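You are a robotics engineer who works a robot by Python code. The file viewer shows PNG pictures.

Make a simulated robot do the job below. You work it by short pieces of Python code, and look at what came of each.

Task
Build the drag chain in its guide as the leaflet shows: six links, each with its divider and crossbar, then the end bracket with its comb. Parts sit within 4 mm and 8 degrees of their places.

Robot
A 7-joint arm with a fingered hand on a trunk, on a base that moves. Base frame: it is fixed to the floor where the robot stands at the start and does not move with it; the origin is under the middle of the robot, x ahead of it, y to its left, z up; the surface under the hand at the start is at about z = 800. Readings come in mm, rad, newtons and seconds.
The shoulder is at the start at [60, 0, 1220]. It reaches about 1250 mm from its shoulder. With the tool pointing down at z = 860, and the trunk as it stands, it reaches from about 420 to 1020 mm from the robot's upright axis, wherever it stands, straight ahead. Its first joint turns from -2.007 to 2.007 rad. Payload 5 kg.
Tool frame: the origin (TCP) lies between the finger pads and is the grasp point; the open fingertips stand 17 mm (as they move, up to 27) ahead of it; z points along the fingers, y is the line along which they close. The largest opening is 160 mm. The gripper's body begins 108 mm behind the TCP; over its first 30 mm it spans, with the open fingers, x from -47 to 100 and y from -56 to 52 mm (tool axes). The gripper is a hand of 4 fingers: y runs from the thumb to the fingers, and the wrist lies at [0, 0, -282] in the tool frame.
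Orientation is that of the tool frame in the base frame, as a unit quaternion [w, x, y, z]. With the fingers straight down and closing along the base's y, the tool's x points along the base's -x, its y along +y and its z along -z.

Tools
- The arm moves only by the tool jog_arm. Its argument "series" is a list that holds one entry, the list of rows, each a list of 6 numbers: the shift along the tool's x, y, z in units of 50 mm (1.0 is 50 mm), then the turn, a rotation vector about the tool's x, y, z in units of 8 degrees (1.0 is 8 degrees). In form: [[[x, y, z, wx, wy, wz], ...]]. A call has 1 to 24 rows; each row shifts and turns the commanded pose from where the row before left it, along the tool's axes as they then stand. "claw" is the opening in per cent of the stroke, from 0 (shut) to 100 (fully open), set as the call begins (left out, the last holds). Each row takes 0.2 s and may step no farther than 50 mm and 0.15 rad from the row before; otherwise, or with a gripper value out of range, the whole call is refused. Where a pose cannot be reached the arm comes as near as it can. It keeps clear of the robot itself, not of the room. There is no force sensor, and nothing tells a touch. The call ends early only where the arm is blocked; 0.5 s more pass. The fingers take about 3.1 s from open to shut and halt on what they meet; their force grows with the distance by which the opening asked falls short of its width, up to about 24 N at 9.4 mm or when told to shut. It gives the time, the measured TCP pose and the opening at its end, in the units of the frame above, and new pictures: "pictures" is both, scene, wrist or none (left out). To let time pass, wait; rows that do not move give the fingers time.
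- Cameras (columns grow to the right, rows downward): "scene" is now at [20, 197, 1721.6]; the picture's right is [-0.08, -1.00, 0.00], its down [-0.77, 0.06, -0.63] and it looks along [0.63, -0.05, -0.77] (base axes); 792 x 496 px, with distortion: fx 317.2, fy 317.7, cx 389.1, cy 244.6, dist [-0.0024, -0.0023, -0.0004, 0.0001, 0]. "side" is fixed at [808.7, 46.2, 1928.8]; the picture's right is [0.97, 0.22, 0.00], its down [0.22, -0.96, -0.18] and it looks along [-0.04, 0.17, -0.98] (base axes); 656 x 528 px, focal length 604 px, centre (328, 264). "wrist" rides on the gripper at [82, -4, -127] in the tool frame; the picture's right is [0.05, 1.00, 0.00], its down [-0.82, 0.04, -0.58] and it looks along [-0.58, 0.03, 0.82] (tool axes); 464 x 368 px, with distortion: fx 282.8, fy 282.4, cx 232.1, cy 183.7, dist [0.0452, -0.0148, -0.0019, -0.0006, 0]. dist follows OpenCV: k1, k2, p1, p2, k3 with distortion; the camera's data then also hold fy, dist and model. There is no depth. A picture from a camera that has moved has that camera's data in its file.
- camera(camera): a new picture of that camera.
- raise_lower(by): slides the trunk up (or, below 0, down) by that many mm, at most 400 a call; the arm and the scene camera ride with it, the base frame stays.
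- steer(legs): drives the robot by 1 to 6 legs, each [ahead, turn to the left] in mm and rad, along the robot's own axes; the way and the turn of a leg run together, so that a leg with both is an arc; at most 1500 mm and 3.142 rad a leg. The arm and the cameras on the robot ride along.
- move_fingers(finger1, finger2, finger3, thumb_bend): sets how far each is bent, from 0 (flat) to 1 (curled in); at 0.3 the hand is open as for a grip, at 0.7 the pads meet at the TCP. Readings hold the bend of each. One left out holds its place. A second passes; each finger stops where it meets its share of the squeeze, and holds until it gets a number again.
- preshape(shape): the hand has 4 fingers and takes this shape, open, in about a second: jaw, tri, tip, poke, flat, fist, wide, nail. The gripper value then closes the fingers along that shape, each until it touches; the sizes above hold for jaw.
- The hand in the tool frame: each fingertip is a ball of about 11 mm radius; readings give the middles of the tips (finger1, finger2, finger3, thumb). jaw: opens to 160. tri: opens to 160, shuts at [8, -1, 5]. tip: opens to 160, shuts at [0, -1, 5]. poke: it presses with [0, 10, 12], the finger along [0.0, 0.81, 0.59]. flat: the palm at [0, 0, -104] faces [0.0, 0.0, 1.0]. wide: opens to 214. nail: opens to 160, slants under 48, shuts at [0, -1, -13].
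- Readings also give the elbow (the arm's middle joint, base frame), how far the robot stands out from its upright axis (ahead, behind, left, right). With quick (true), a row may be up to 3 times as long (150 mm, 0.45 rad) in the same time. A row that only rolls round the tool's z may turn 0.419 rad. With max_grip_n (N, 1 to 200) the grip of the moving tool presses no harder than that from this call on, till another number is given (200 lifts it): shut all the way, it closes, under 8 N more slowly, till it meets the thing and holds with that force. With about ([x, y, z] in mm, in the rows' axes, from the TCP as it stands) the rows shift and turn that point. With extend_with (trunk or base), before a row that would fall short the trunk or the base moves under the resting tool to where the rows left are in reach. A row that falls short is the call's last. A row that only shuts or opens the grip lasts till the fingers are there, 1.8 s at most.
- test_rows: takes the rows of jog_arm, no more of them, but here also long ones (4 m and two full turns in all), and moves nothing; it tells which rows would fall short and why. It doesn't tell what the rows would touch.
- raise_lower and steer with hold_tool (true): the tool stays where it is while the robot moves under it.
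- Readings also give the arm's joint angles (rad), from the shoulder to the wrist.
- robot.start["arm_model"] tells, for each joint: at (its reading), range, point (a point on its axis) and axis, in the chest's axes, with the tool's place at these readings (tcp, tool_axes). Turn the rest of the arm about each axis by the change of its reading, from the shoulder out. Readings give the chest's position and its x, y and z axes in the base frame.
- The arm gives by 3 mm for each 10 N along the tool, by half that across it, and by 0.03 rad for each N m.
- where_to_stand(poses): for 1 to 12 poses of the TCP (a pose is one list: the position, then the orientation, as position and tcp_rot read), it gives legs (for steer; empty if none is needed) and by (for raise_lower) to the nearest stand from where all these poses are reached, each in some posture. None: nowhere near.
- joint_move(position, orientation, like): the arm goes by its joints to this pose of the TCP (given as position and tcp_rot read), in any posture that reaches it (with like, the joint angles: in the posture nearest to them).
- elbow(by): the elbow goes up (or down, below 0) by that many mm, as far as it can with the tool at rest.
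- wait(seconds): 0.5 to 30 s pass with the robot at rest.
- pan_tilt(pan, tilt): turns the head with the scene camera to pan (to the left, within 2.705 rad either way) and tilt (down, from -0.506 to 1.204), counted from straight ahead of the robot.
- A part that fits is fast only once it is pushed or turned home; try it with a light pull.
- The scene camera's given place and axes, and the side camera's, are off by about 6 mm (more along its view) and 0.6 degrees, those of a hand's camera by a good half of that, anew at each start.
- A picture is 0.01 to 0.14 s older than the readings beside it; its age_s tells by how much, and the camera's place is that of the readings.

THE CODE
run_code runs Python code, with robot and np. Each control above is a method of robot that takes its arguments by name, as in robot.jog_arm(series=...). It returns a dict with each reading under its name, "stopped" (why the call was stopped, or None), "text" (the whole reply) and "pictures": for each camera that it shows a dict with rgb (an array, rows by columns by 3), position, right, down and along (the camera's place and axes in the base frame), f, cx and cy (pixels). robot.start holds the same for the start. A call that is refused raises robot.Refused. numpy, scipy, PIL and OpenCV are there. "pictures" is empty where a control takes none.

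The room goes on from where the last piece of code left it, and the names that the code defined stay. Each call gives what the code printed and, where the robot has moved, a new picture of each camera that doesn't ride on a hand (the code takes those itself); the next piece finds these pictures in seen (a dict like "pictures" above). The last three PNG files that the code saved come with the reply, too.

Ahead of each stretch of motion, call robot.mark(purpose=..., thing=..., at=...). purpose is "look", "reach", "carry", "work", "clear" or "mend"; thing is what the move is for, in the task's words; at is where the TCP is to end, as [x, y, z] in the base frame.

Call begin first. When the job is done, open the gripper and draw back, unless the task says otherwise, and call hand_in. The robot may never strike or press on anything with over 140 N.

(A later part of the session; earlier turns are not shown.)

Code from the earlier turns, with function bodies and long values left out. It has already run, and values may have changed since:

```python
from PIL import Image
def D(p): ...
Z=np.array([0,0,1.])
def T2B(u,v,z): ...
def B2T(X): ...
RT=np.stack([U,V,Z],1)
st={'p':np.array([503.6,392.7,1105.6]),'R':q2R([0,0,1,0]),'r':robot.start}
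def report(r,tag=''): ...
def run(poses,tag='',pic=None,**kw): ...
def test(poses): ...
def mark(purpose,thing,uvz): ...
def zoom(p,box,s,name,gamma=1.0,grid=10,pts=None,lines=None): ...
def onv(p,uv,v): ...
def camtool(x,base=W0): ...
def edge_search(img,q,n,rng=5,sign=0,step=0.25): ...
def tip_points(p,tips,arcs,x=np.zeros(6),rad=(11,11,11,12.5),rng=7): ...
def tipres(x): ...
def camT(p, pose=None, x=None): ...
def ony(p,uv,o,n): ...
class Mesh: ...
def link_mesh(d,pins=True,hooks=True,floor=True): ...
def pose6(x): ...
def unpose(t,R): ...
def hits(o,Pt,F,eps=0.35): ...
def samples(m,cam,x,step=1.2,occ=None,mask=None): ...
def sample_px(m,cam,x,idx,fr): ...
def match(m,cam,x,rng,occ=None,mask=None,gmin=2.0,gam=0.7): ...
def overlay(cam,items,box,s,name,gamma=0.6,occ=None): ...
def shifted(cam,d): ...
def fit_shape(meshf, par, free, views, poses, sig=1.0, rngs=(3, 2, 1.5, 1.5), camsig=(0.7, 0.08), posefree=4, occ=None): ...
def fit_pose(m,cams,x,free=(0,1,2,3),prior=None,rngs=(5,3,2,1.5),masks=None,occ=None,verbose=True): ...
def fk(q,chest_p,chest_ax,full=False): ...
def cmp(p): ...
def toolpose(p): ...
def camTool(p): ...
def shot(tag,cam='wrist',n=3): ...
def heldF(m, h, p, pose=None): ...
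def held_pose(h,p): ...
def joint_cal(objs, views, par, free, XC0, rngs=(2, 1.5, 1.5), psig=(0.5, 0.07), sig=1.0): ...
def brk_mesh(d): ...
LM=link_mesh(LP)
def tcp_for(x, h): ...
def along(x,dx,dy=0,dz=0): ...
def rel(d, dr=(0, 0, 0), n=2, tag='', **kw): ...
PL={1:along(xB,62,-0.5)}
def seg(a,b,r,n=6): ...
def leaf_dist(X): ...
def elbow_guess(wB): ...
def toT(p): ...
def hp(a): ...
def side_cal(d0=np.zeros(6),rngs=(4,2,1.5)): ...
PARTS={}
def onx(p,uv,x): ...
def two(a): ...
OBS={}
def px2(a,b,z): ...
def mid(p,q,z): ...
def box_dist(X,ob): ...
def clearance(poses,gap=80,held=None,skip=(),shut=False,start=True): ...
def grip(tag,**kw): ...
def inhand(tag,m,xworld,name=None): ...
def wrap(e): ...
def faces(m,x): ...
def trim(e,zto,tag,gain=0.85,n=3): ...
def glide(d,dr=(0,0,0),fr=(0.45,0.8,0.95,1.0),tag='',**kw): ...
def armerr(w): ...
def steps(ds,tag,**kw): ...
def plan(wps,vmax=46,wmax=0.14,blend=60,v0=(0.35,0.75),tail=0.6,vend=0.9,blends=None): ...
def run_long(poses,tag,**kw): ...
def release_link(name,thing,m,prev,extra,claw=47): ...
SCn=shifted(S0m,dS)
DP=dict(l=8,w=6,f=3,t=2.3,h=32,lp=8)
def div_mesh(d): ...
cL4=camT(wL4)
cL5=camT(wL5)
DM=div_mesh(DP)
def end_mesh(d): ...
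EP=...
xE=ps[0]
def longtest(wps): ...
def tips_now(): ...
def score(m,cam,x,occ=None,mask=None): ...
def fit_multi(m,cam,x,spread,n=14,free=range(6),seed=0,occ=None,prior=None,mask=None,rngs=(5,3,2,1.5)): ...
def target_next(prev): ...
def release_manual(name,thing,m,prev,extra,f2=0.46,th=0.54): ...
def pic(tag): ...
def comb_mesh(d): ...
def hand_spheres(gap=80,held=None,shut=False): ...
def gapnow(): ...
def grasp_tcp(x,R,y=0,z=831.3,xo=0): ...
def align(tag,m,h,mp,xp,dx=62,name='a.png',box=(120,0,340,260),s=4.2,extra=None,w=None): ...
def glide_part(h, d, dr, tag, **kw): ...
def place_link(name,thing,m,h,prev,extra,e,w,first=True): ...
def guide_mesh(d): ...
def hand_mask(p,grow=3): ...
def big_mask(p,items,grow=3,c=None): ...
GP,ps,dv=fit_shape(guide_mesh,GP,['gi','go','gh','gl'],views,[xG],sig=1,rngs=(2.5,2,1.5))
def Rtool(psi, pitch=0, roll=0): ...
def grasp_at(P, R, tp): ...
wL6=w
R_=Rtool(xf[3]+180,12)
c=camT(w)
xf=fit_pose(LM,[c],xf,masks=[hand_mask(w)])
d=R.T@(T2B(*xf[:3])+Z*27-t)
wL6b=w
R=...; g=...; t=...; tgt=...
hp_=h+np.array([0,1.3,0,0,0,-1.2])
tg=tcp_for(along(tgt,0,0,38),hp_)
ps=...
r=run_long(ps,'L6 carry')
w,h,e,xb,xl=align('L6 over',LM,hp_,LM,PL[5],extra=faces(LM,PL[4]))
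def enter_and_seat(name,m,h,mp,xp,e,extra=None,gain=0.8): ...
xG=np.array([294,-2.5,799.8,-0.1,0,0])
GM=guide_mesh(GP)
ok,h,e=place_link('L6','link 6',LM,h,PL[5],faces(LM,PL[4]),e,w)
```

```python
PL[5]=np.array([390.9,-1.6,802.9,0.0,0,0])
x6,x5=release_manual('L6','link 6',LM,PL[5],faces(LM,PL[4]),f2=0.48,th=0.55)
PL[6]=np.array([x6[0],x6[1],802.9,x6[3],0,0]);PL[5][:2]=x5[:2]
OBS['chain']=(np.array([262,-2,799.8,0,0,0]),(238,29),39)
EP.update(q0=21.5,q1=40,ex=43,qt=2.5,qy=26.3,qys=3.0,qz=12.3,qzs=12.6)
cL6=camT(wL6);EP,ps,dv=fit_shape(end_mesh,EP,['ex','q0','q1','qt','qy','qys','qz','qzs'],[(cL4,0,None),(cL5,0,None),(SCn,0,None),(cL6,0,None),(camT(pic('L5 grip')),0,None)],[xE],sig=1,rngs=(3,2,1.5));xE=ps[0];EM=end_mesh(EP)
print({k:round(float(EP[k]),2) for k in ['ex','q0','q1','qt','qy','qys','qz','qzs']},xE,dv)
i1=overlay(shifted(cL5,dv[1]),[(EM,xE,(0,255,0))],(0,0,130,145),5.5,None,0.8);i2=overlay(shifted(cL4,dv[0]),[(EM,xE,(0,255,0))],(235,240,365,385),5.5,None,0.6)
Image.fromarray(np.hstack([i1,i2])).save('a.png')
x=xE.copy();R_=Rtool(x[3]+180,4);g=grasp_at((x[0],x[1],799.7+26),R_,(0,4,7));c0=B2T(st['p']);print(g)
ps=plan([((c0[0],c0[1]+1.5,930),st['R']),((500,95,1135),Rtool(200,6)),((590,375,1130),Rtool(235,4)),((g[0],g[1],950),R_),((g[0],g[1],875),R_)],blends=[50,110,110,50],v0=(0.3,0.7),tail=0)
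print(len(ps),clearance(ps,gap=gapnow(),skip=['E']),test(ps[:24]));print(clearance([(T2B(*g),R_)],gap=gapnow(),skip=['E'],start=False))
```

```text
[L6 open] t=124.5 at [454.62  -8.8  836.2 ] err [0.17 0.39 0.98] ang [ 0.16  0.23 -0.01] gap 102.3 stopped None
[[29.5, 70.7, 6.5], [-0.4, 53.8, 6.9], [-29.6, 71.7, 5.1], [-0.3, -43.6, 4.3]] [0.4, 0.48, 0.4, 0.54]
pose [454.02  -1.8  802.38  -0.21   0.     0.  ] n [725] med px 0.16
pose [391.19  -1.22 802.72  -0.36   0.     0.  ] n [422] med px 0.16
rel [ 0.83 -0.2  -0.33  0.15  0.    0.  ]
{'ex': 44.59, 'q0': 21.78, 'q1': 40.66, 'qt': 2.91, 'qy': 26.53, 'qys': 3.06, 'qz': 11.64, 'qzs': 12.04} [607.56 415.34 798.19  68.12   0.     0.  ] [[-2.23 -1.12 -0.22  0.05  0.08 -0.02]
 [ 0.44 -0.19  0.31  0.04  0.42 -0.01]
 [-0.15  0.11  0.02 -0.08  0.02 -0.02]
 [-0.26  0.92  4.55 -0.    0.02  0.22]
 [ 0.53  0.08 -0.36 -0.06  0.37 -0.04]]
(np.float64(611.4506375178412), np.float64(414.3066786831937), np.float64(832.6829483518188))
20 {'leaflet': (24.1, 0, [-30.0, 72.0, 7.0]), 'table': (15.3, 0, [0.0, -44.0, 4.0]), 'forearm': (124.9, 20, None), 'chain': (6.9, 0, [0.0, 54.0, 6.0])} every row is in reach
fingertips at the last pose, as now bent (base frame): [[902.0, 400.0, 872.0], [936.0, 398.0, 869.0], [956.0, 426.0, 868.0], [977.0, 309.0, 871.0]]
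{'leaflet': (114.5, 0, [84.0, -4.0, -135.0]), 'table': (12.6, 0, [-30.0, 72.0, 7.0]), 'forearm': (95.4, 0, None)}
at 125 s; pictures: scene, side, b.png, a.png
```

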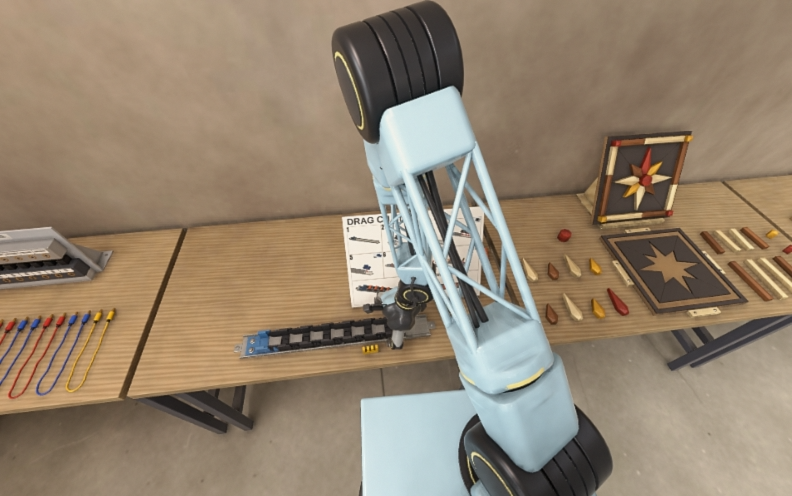

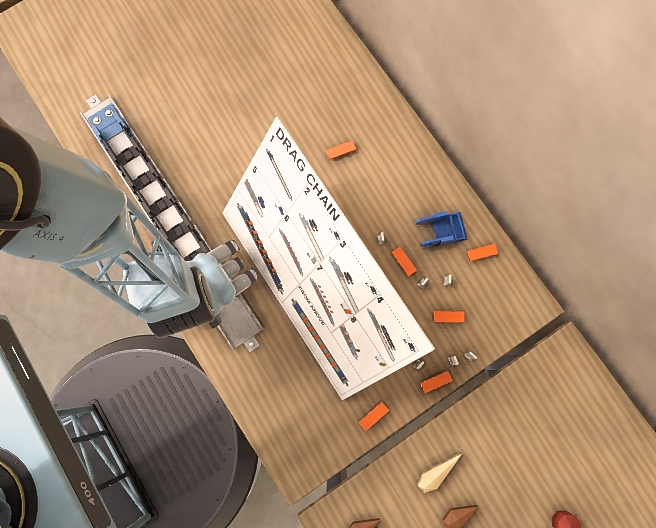

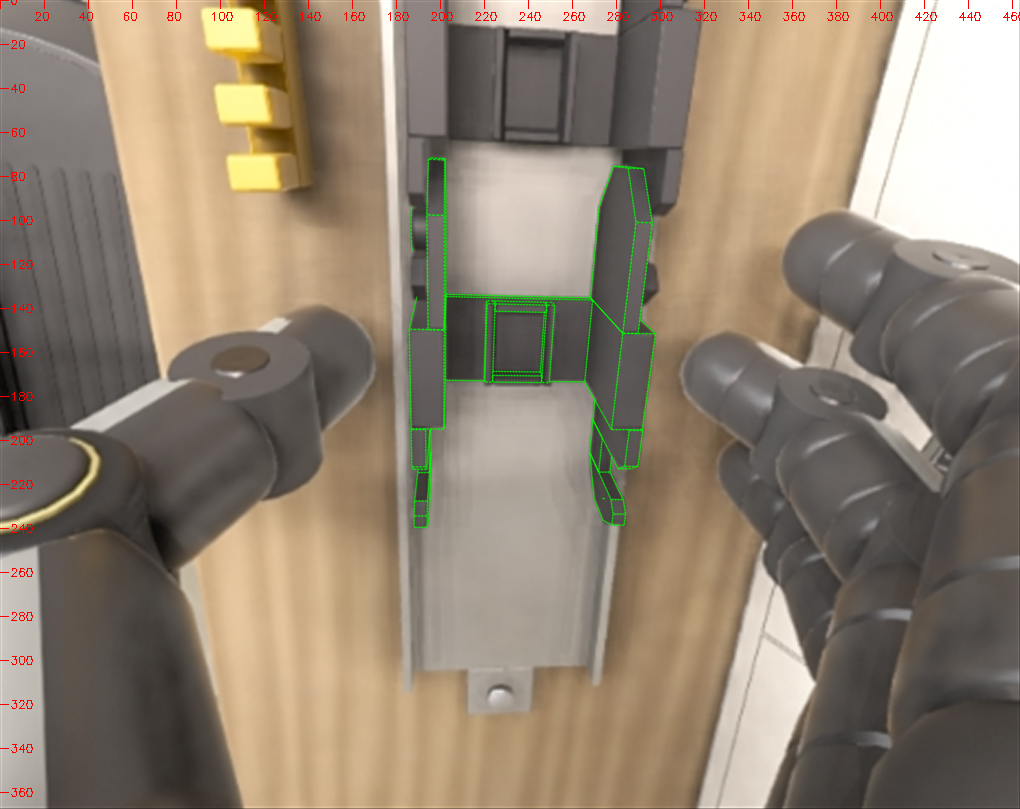

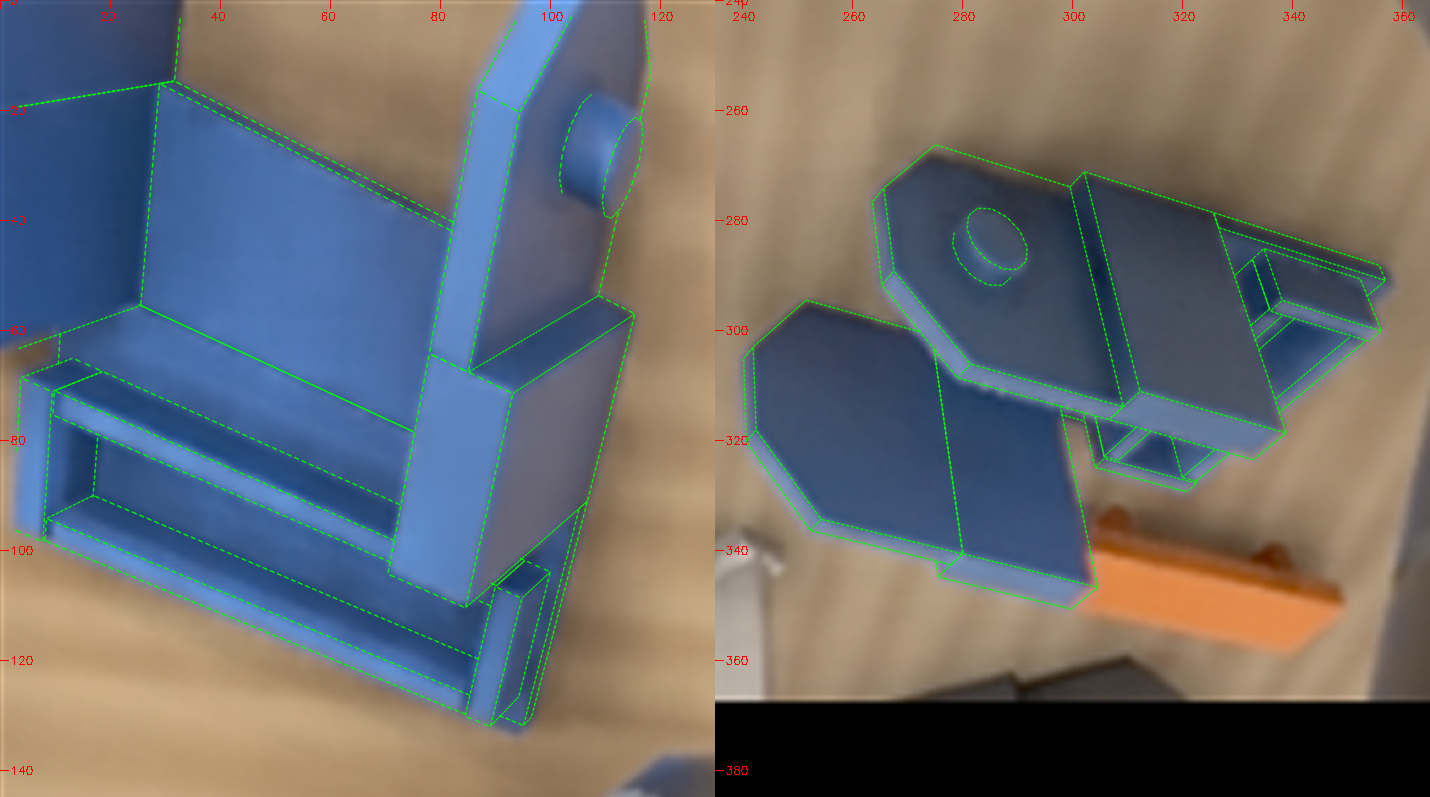

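```python
mark('reach','end bracket',g)
r=run_long(ps,'E hover');print(r['joint angles'])
w=shot('E hover');c=camT(w);x[2]=799.7;xf=fit_pose(EM,[c],x,masks=[hand_mask(w)]);print('vs before',xf-x,armerr(w));wE=w
overlay(c,[(EM,xf,(0,255,0))],(0,0,464,368),2.4,'b.png',0.8)
R_=Rtool(xf[3]+180,4);g=grasp_at((xf[0],xf[1],799.6+25.5),R_,(0,4,7))
r=run(plan([(g,R_)],vmax=22,v0=(0.6,)),'E down')
w=shot('E at');c=camT(w);xf=fit_pose(EM,[c],xf,masks=[hand_mask(w)]);t,R=toolpose(w);d=R.T@(T2B(*xf[:3])+Z*25.5-t);print('grip point in tool',d,armerr(w));wE2=w
if abs(d[0])<4 and abs(d[1]-4)<3:
    r=robot.move_fingers(finger2=0.7,thumb_bend=0.59);report(r,'E grip');print(r['fingertips'],r['bend'])
    w=shot('E grip');t,R=toolpose(w);Rt=RT.T@R;h0=unpose(Rt.T@(xf[:3]-B2T(t)),Rt.T@pose6(xf)[1])
    h=fit_multi(EM,camTool(w),h0,[1,1.5,1,0.7,0.7,1.2],n=8);overlay(camTool(w),[(EM,h,(0,255,0))],(120,30,340,260),4.5,'a.png',0.7);print(held_pose(h,w))
```

```text
[E hover] t=129.5 at [611.59 412.97 875.  ] err [ 0.14 -1.34  0.  ] ang [0.11 0.14 0.05] gap 102.4 stopped None
[-0.194, 1.054, -0.309, 1.292, 0.375, 0.916, -1.447]
pose [608.12 415.89 799.91  68.11   0.     0.  ] n [897] med px 0.27
vs before [ 0.56  0.55  0.21 -0.01  0.    0.  ] [ 1.12 -1.49  0.55]
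[E down] t=131.2 at [610.04 415.35 831.8 ] err [-1.97  0.5  -0.28] ang [0.17 0.24 0.05] gap 102.4 stopped None
pose [607.04 416.47 799.73  68.13   0.     0.  ] n [925] med px 0.24
grip point in tool [-0.17  3.78  6.88] [-1.33  0.48  0.01]
[E grip] t=132.6 at [611.44 414.88 832.3 ] err [-0.57  0.03  0.22] ang [0.08 0.3  0.05] gap 94.9 stopped None
[[29.5, 70.7, 6.5], [0.1, 38.8, 9.3], [-29.6, 71.7, 5.1], [-0.3, -35.6, 4.6]] [0.4, 0.55, 0.4, 0.59]
best [  -1.58    3.65   33.16 -180.08    4.12  179.38] score 5.41
[607.8  415.49 799.62  68.22  -0.19  -0.32]
at 133 s; pictures: scene, side, b.png, a.png
```

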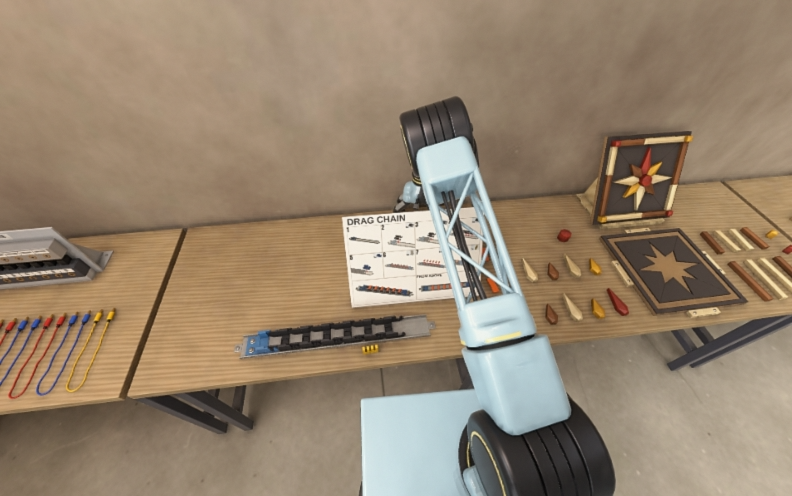

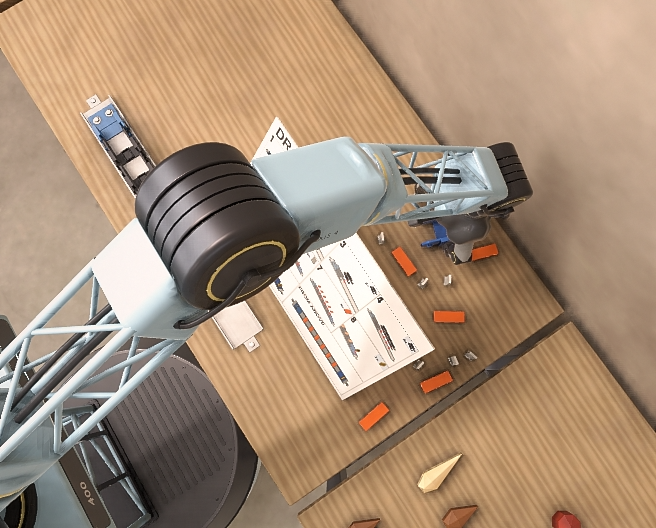

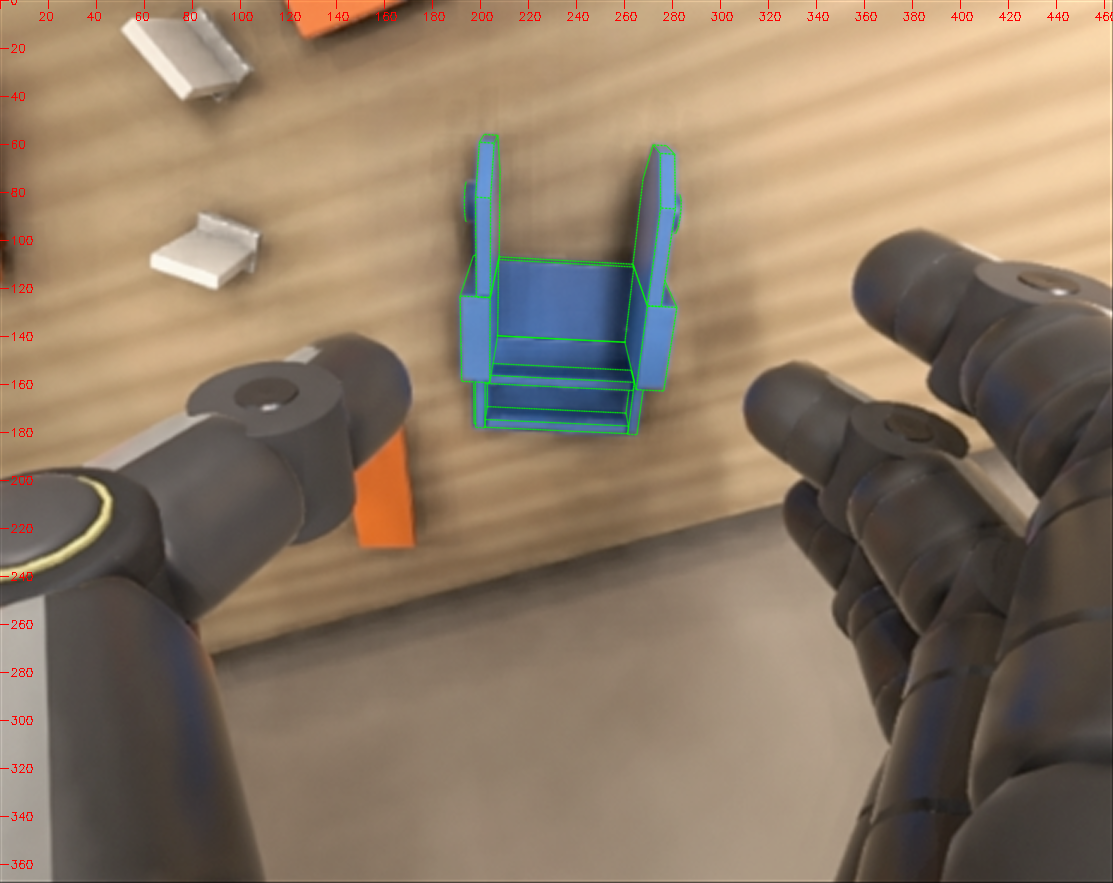

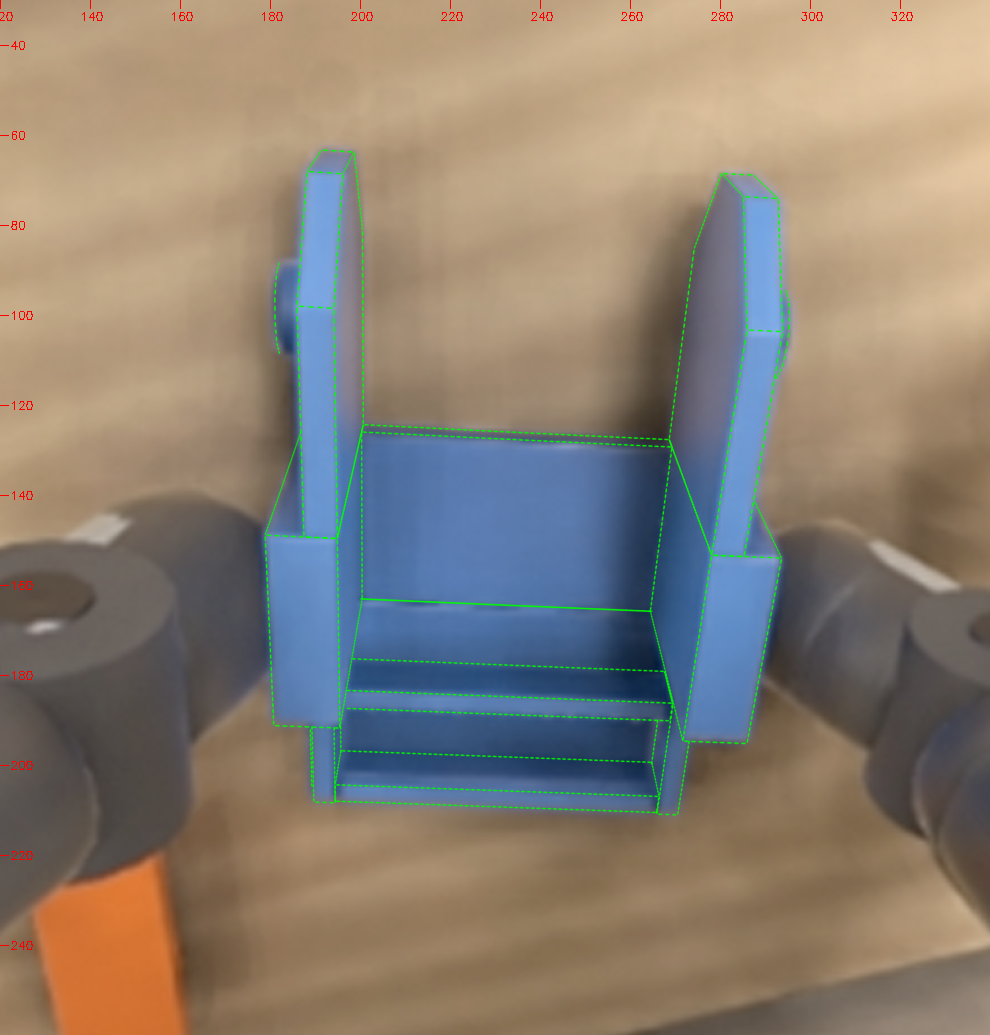

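```python
del OBS['E']
tgt=along(PL[6],31);tgt[3]=-0.3;tgt=along(tgt,31);g=B2T(st['p'])
hp_=h+np.array([0,1.3,0,0,0,-1.7]);tg=tcp_for(along(tgt,0,0,38),hp_);print(tgt,tg[0])
ps=plan([((g[0],g[1],930),R_),((595,380,1145),Rtool(238,4)),((535,90,1145),Rtool(195,4)),((tg[0][0],tg[0][1],950),tg[1]),tg],blends=[50,110,110,50],vmax=47,v0=(0.4,0.8),vend=1.2)
tt=test(ps[:24]);print(len(ps),clearance(ps,gap=gapnow(),held=True),tt)
print(test(ps[1::2]+[(T2B(*(tg[0]-[0,0,38])),tg[1])]))
if tt.startswith('every'):
    mark('carry','end bracket',tg[0]-[0,0,38])
    r=run_long(ps,'E carry');print(r['joint angles'],r['fingertips'])
    w,h,e,xb,xl=align('E over',EM,hp_,LM,PL[6],extra=faces(LM,PL[5]));print(armerr(w))
    overlay(camTool(w),[(EM,h,(0,255,0))],(120,0,340,260),4.2,'b.png',0.7);
```

```text
[516.02  -2.07 802.9   -0.3    0.     0.  ] [516.78  -8.36 873.86]
23 {'leaflet': (43.8, 23, [-30.0, 72.0, 7.0]), 'table': (-2.1, 0, [-32.0, -10.0, 15.0]), 'forearm': (95.2, 0, None), 'B3': (19.5, 0, [-32.0, -10.0, 15.0]), 'chain': (5.0, 23, [32.0, -10.0, 15.0])} every row is in reach
fingertips at the last pose, as now bent (base frame): [[627.0, 178.0, 873.0], [627.0, 135.0, 866.0], [671.0, 138.0, 869.0], [576.0, 81.0, 868.0]]
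every row is in reach
fingertips at the last pose, as now bent (base frame): [[627.0, 178.0, 835.0], [627.0, 135.0, 828.0], [671.0, 137.0, 831.0], [576.0, 81.0, 830.0]]
[E carry] t=137.9 at [515.29  -7.23 875.5 ] err [-1.49  1.14  1.64] ang [0.01 0.26 0.15] gap 92.6 stopped None
[-0.058, 0.59, 0.166, 2.519, 1.082, -0.028, -0.929] [[29.5, 70.7, 6.5], [-0.7, 41.5, 10.3], [-29.6, 71.7, 5.1], [0.3, -33.2, 4.1]]
best [  -1.51    4.95   33.7  -180.13    3.85  177.65] score 5.75
in hand [  -1.51    4.95   33.7  -180.13    3.85  177.65] 653 1102
prev [453.21  -2.22 804.    -0.21   0.     0.  ] part - place [-0.57  1.53 36.77  0.05  0.44 -0.03]
[-1.15  1.14  0.4 ]
at 138 s; pictures: scene, side, a.png, b.png
```

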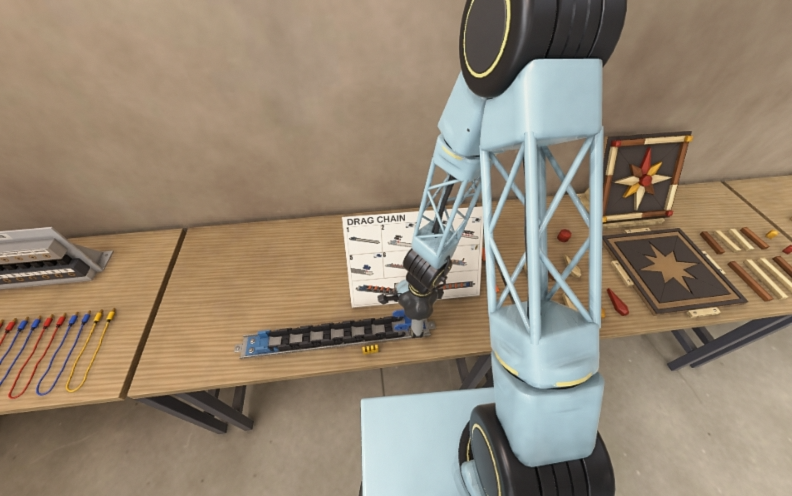

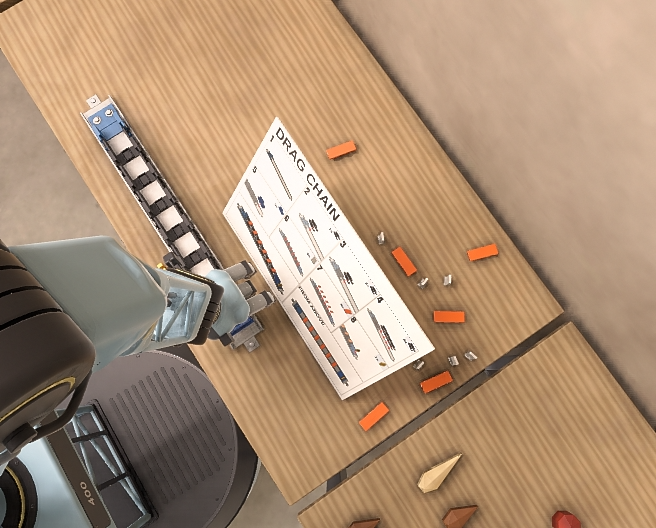

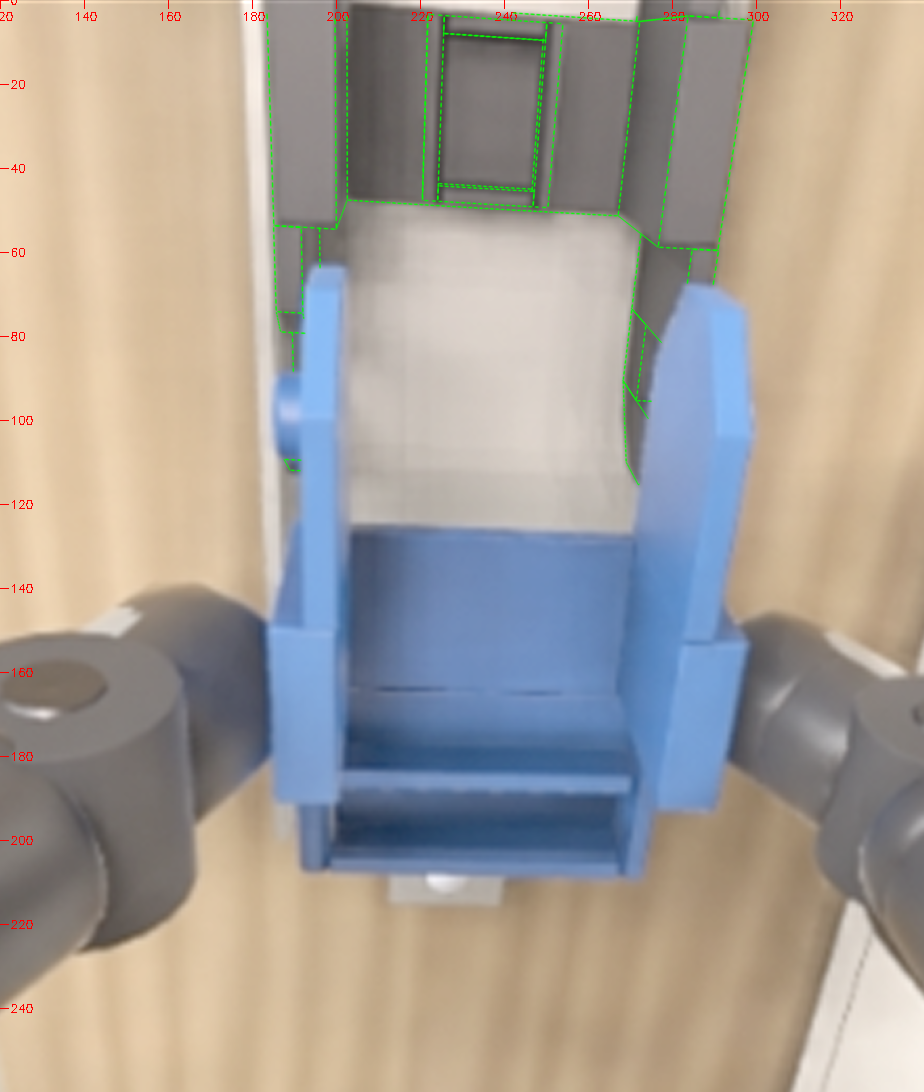

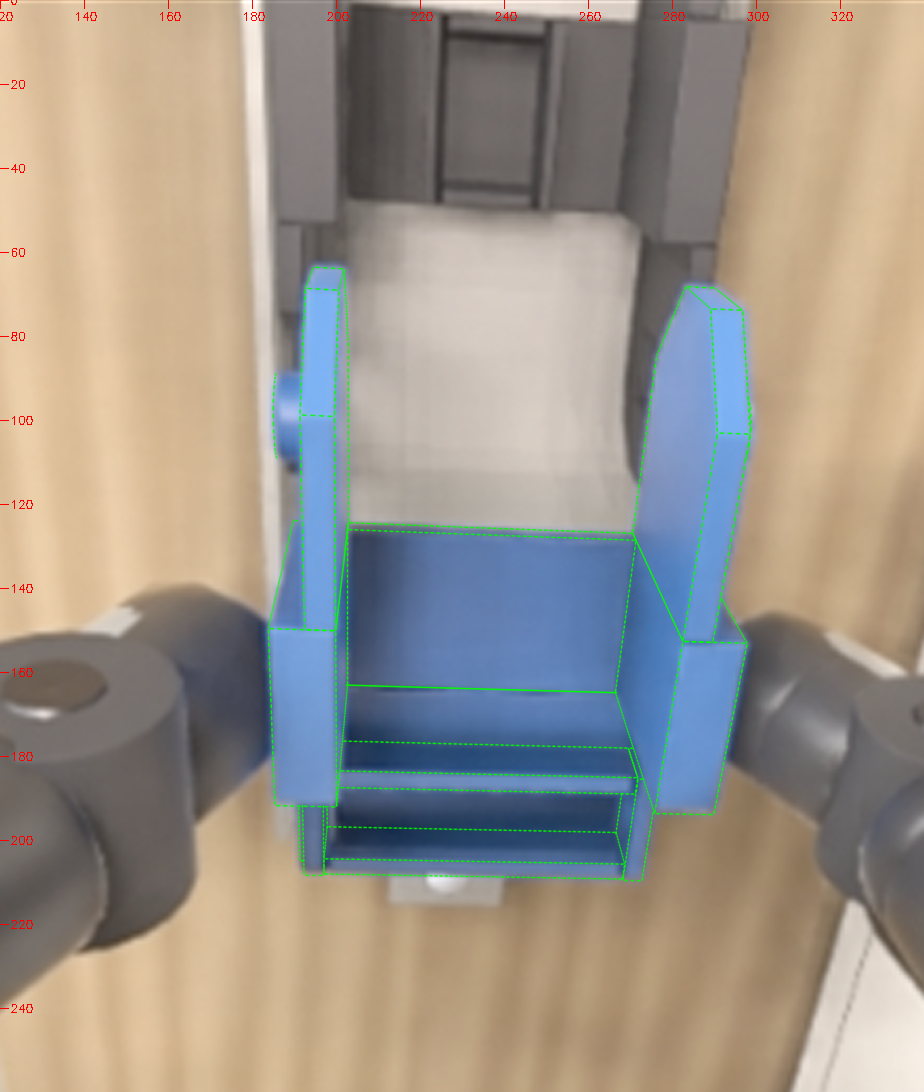

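```python
def enter_and_seat(name,m,h,mp,xp,e,extra=None,gain=0.8):
    yp=e[1]-31*np.radians(e[3]);du,dv=-e[0]*gain,-yp*gain;z0=e[2]
    zs=[z0-0.6,min(31.5,z0-2),29,26,23]
    r=steps([(du,dv,z-z0) for z in zs],name+' enter')
    w,h2,e2,xb,xl=align(name+' enter',m,h,mp,xp,extra=extra);dh=wrap(h2-h)
    if e2[2]>25.5 or np.abs(dh[3:]).max()>1.5 or abs(e2[1])>1.4: print('NOT IN',dh);return False,h2,e2
    du=-e2[0]*0.5;dv=-e2[1]*0.6;z0=e2[2]
    r=steps([(du,dv,z-z0) for z in [19,14.5,10,6,3,0.5,-1.5,-2.5]],name+' seat')
    w,h3,e3,xb,xl=align(name+' seat',m,h2,mp,xp,extra=extra)
    return (abs(e3[2])<1.4 and np.abs(e3[3:]).max()<2.5),h3,e3
ok,h,e=place_link('E','end bracket',EM,h,PL[6],faces(LM,PL[5]),e,w);print(ok,st['r']['fingertips'],st['r']['joint angles'])
```

```text
[E trim] t=138.9 at [516.45  -8.75 869.9 ] err [-0.32  0.45 -0.99] ang [0.01 0.26 0.15] gap 92.6 stopped None
best [  -1.52    4.99   33.71 -180.13    3.91  177.7 ] score 5.77
in hand [  -1.52    4.99   33.71 -180.13    3.91  177.7 ] 675 1102
prev [453.98  -2.19 803.14  -0.32   0.     0.  ] part - place [-0.71 -0.04 33.62  0.17  0.42  0.03]
arm [-0.5   0.27 -0.64]
[E enter] t=140.3 at [514.8   -9.48 860.9 ] err [-2.54 -0.38  0.62] ang [0.01 0.26 0.15] gap 92.6 stopped None
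best [  -1.5     5.03   33.66 -180.13    3.91  177.78] score 5.65
in hand [  -1.5     5.03   33.66 -180.13    3.91  177.78] 658 1102
prev [453.42  -1.82 803.31  -0.3    0.     0.  ] part - place [ 0.01 -0.17 24.26  0.12  0.39  0.13]
[E seat] t=142.2 at [515.29  -7.23 834.8 ] err [-2.04  1.77  1.28] ang [0.2  0.09 0.03] gap 92.0 stopped None
best [  -1.53    5.2    32.57 -180.15    4.52  177.47] score 5.69
in hand [  -1.53    5.2    32.57 -180.15    4.52  177.47] 702 1100
prev [453.59  -2.5  803.05  -0.04   0.     0.  ] part - place [-0.44  0.36 -0.73 -0.14 -0.25 -0.17]
True [[29.5, 70.7, 6.5], [-0.7, 41.5, 10.3], [-29.6, 71.7, 5.1], [0.3, -33.2, 4.1]] [0.131, 0.73, 0.36, 2.503, 1.005, -0.197, -0.904]
at 142 s; pictures: scene, side, a.png
```

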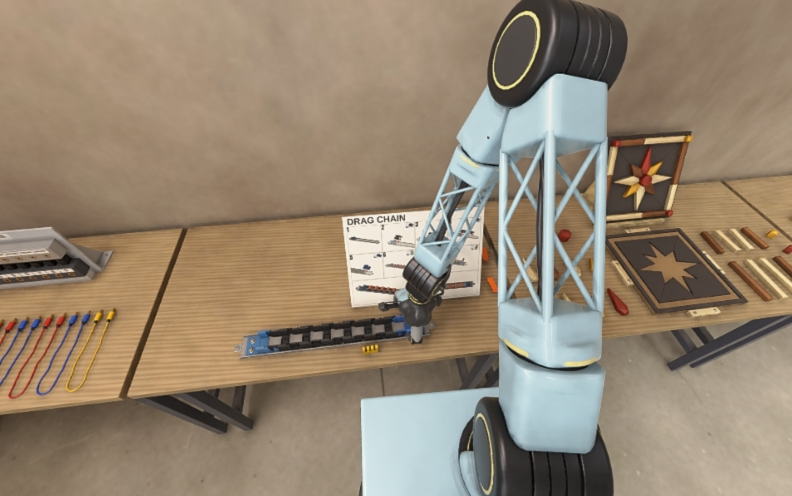

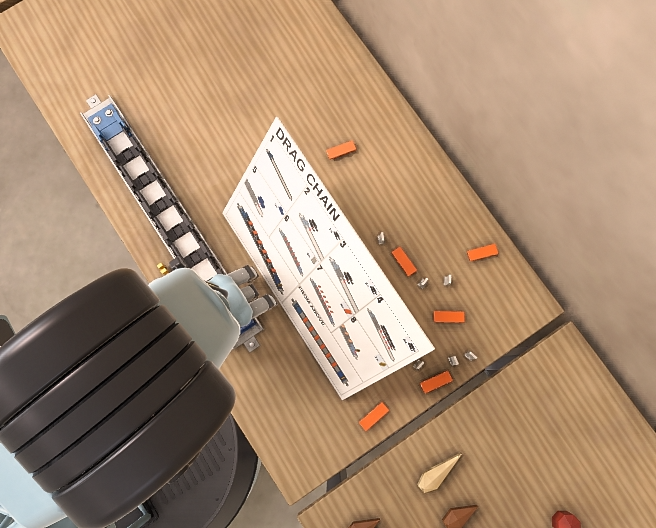

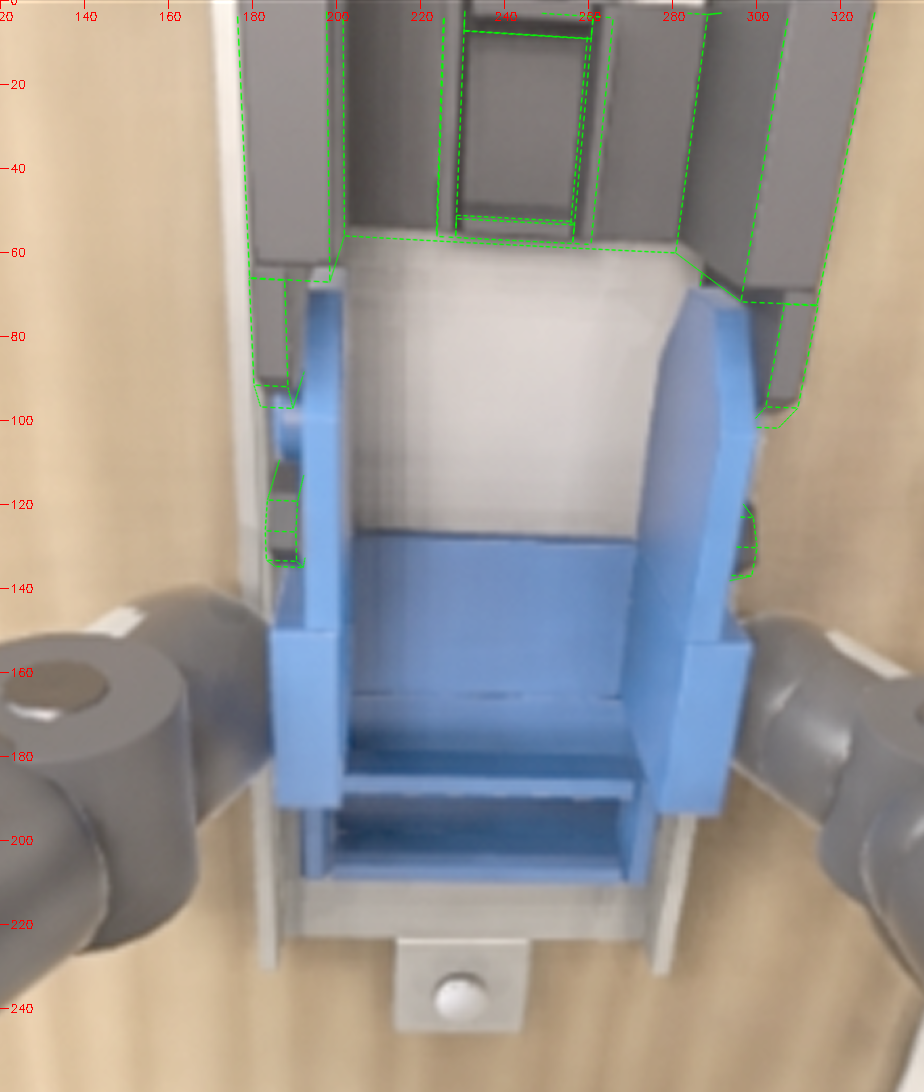

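```python
xE2,x6=release_manual('E','end bracket',EM,along(PL[6],-1),faces(LM,PL[5]),f2=0.48,th=0.55)
PLE=np.array([xE2[0],xE2[1],802.9,xE2[3],0,0]);OBS['chain']=(np.array([292,-2,799.8,0,0,0]),(269,29),39)
cE,cE2,cL6,cL6b=camT(wE),camT(wE2),camT(wL6),camT(wL6b)
i1=zoom(wE,(40,0,120,130),7,None,1.0);i2=zoom(wL6b,(140,285,235,368),8,None,1.0)
H_=max(i1.shape[0],i2.shape[0]);Image.fromarray(np.hstack([np.pad(i,((0,H_-i.shape[0]),(0,0),(0,0))) for i in(i1,i2)])).save('a.png')
zoom(pic('L6 over'),(210,15,270,80),14,'c.png',0.5);
```

```text
[E open] t=143.4 at [516.49  -7.33 834.1 ] err [-0.84  1.66  0.58] ang [-0.05  0.1   0.3 ] gap 102.2 stopped None
[[29.5, 70.7, 6.5], [0.0, 55.3, 6.8], [-29.6, 71.7, 5.1], [-0.5, -42.6, 3.4]] [0.4, 0.48, 0.4, 0.54]
pose [515.69  -1.47 802.74  -0.13   0.     0.  ] n [640] med px 0.20
pose [453.1   -1.87 803.49   0.01   0.     0.  ] n [246] med px 0.16
rel [ 0.59  0.39 -0.75 -0.14  0.    0.  ]
at 143 s; pictures: scene, side, b.png, a.png, c.png
```

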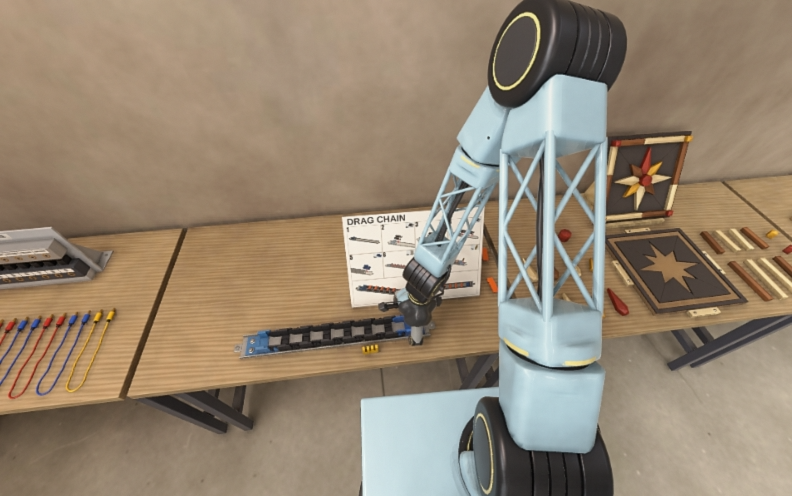

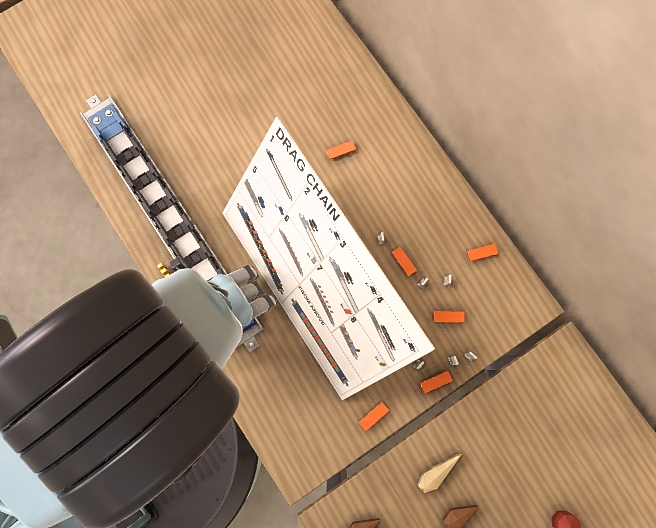

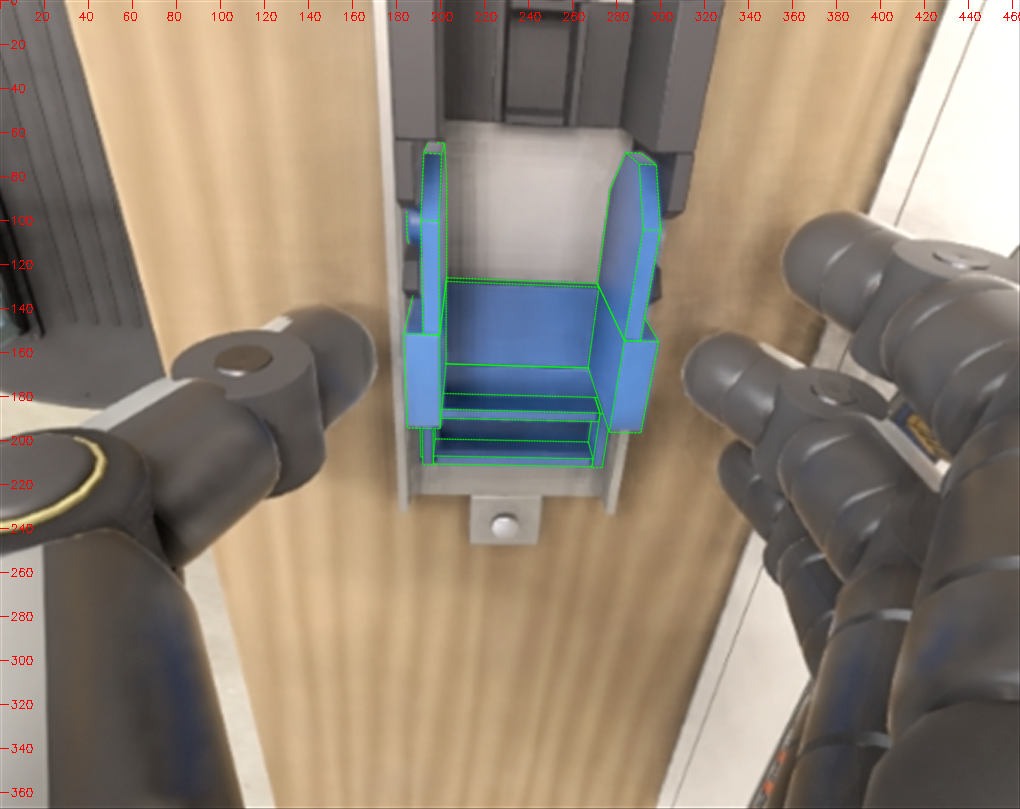

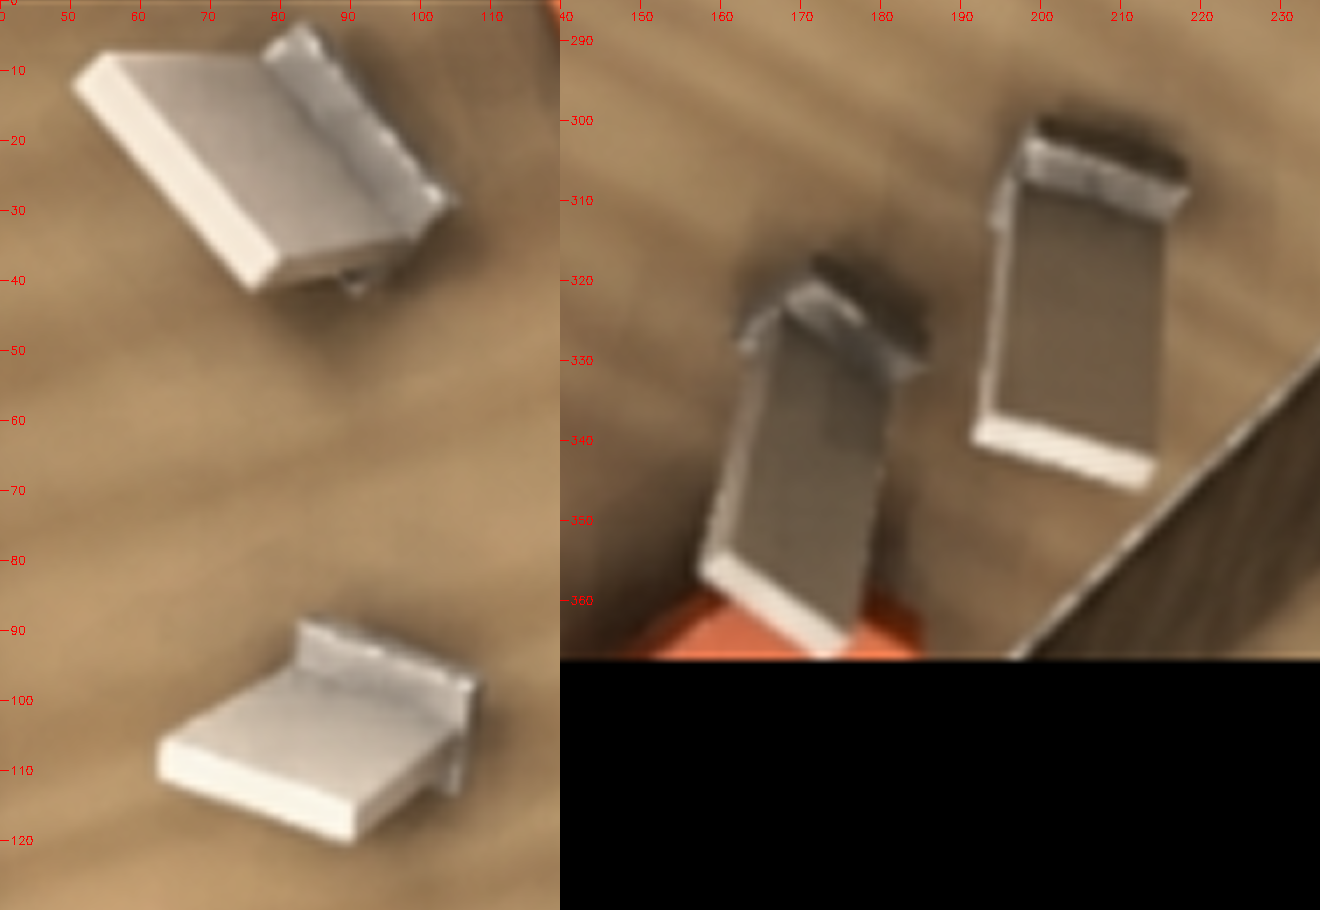

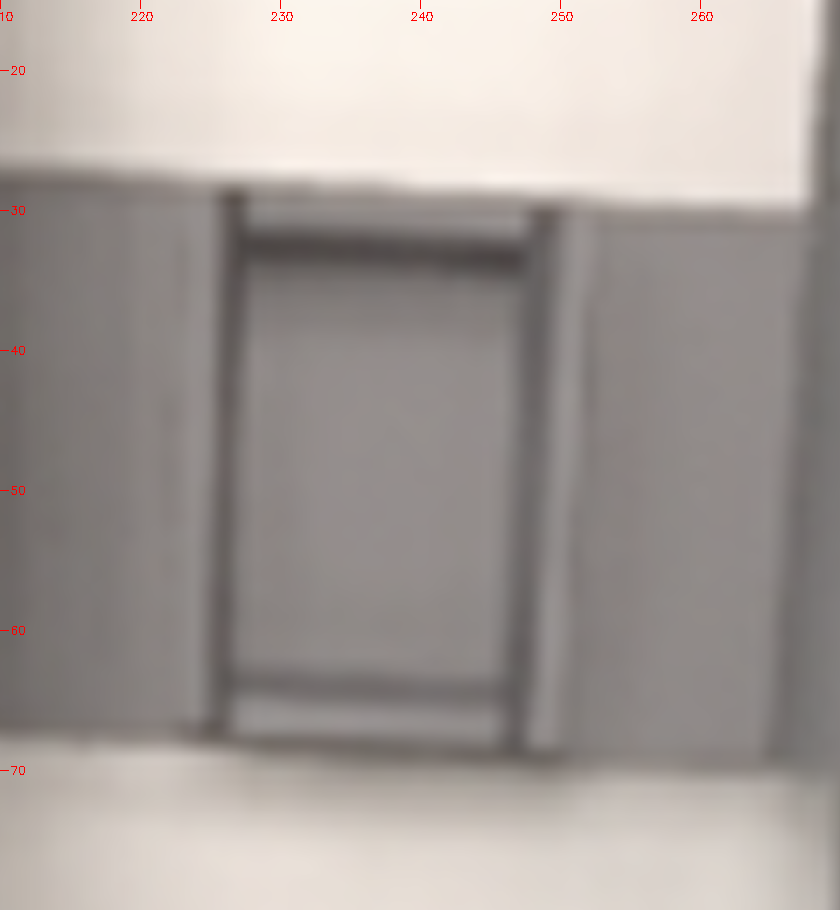

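```python
names=['D2','D3','D5','D6'];P0=[]
vs={'D2':[wE],'D3':[wE],'D5':[wL6,wL6b],'D6':[wL6,wL6b]}
for k in names:
    x=fit_multi(DM,camT(vs[k][0]),PARTS[k],[1.2,1.2,0,3,0,0],free=(0,1,3),n=10,rngs=(3,2,1.5));P0.append(x)
views=[(camT(p),i,None) for i,k in enumerate(names) for p in vs[k]]+[(cL4,0,None),(cL4,1,None)]+[(SCn,i,None) for i in range(4)]
DP2,ps,dv=fit_shape(div_mesh,DP,list(DP),views,P0,sig=0.7,rngs=(2,1.5,1.2));print({k:round(float(v),2) for k,v in DP2.items()},np.array(ps),dv[:,:3])
DM2=div_mesh(DP2)
i1=overlay(shifted(cE,dv[0]),[(DM2,ps[0],(0,160,0))],(40,0,120,65),8,None,1.0);i2=overlay(shifted(cE,dv[1]),[(DM2,ps[1],(0,160,0))],(40,70,120,135),8,None,1.0)
i3=overlay(shifted(cL6b,dv[5]),[(DM2,ps[3],(0,255,0))],(165,290,245,355),8,None,1.0);i4=overlay(shifted(cL6,dv[2]),[(DM2,ps[2],(0,255,0))],(140,265,220,330),8,None,1.0)
Image.fromarray(np.vstack([np.hstack([i1,i2]),np.hstack([i3,i4])])).save('a.png')
```

```text
best [672.41 326.28 799.8  -73.46   0.     0.  ] score 6.65
best [694.69 367.96 799.8  -40.     0.     0.  ] score 6.74
best [819.67 288.54 799.8  -14.72   0.     0.  ] score 6.30
best [829.61 319.61 799.8    9.93   0.     0.  ] score 6.62
{'l': 7.78, 'w': 5.81, 'f': 3.57, 't': 1.95, 'h': 30.47, 'lp': 7.88} [[671.91 326.54 800.81 -74.41   0.     0.  ]
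 [693.98 368.03 800.95 -40.25   0.     0.  ]
 [820.11 288.88 800.09 -13.03   0.     0.  ]
 [829.89 319.81 800.09  12.89   0.     0.  ]] [[-0.08  0.17  0.02]
 [ 0.01  0.12 -0.26]
 [ 0.31  0.2  -0.03]
 [-0.18  0.02  0.08]
 [ 0.23  0.12  0.04]
 [-0.14  0.1   0.03]
 [ 0.2  -0.07 -0.  ]
 [ 0.07 -0.1   0.22]
 [-0.11 -0.09 -0.01]
 [-0.07 -0.02  0.03]
 [-0.11 -0.22 -0.05]
 [-0.09 -0.22 -0.07]]
at 143 s; pictures: a.png
```

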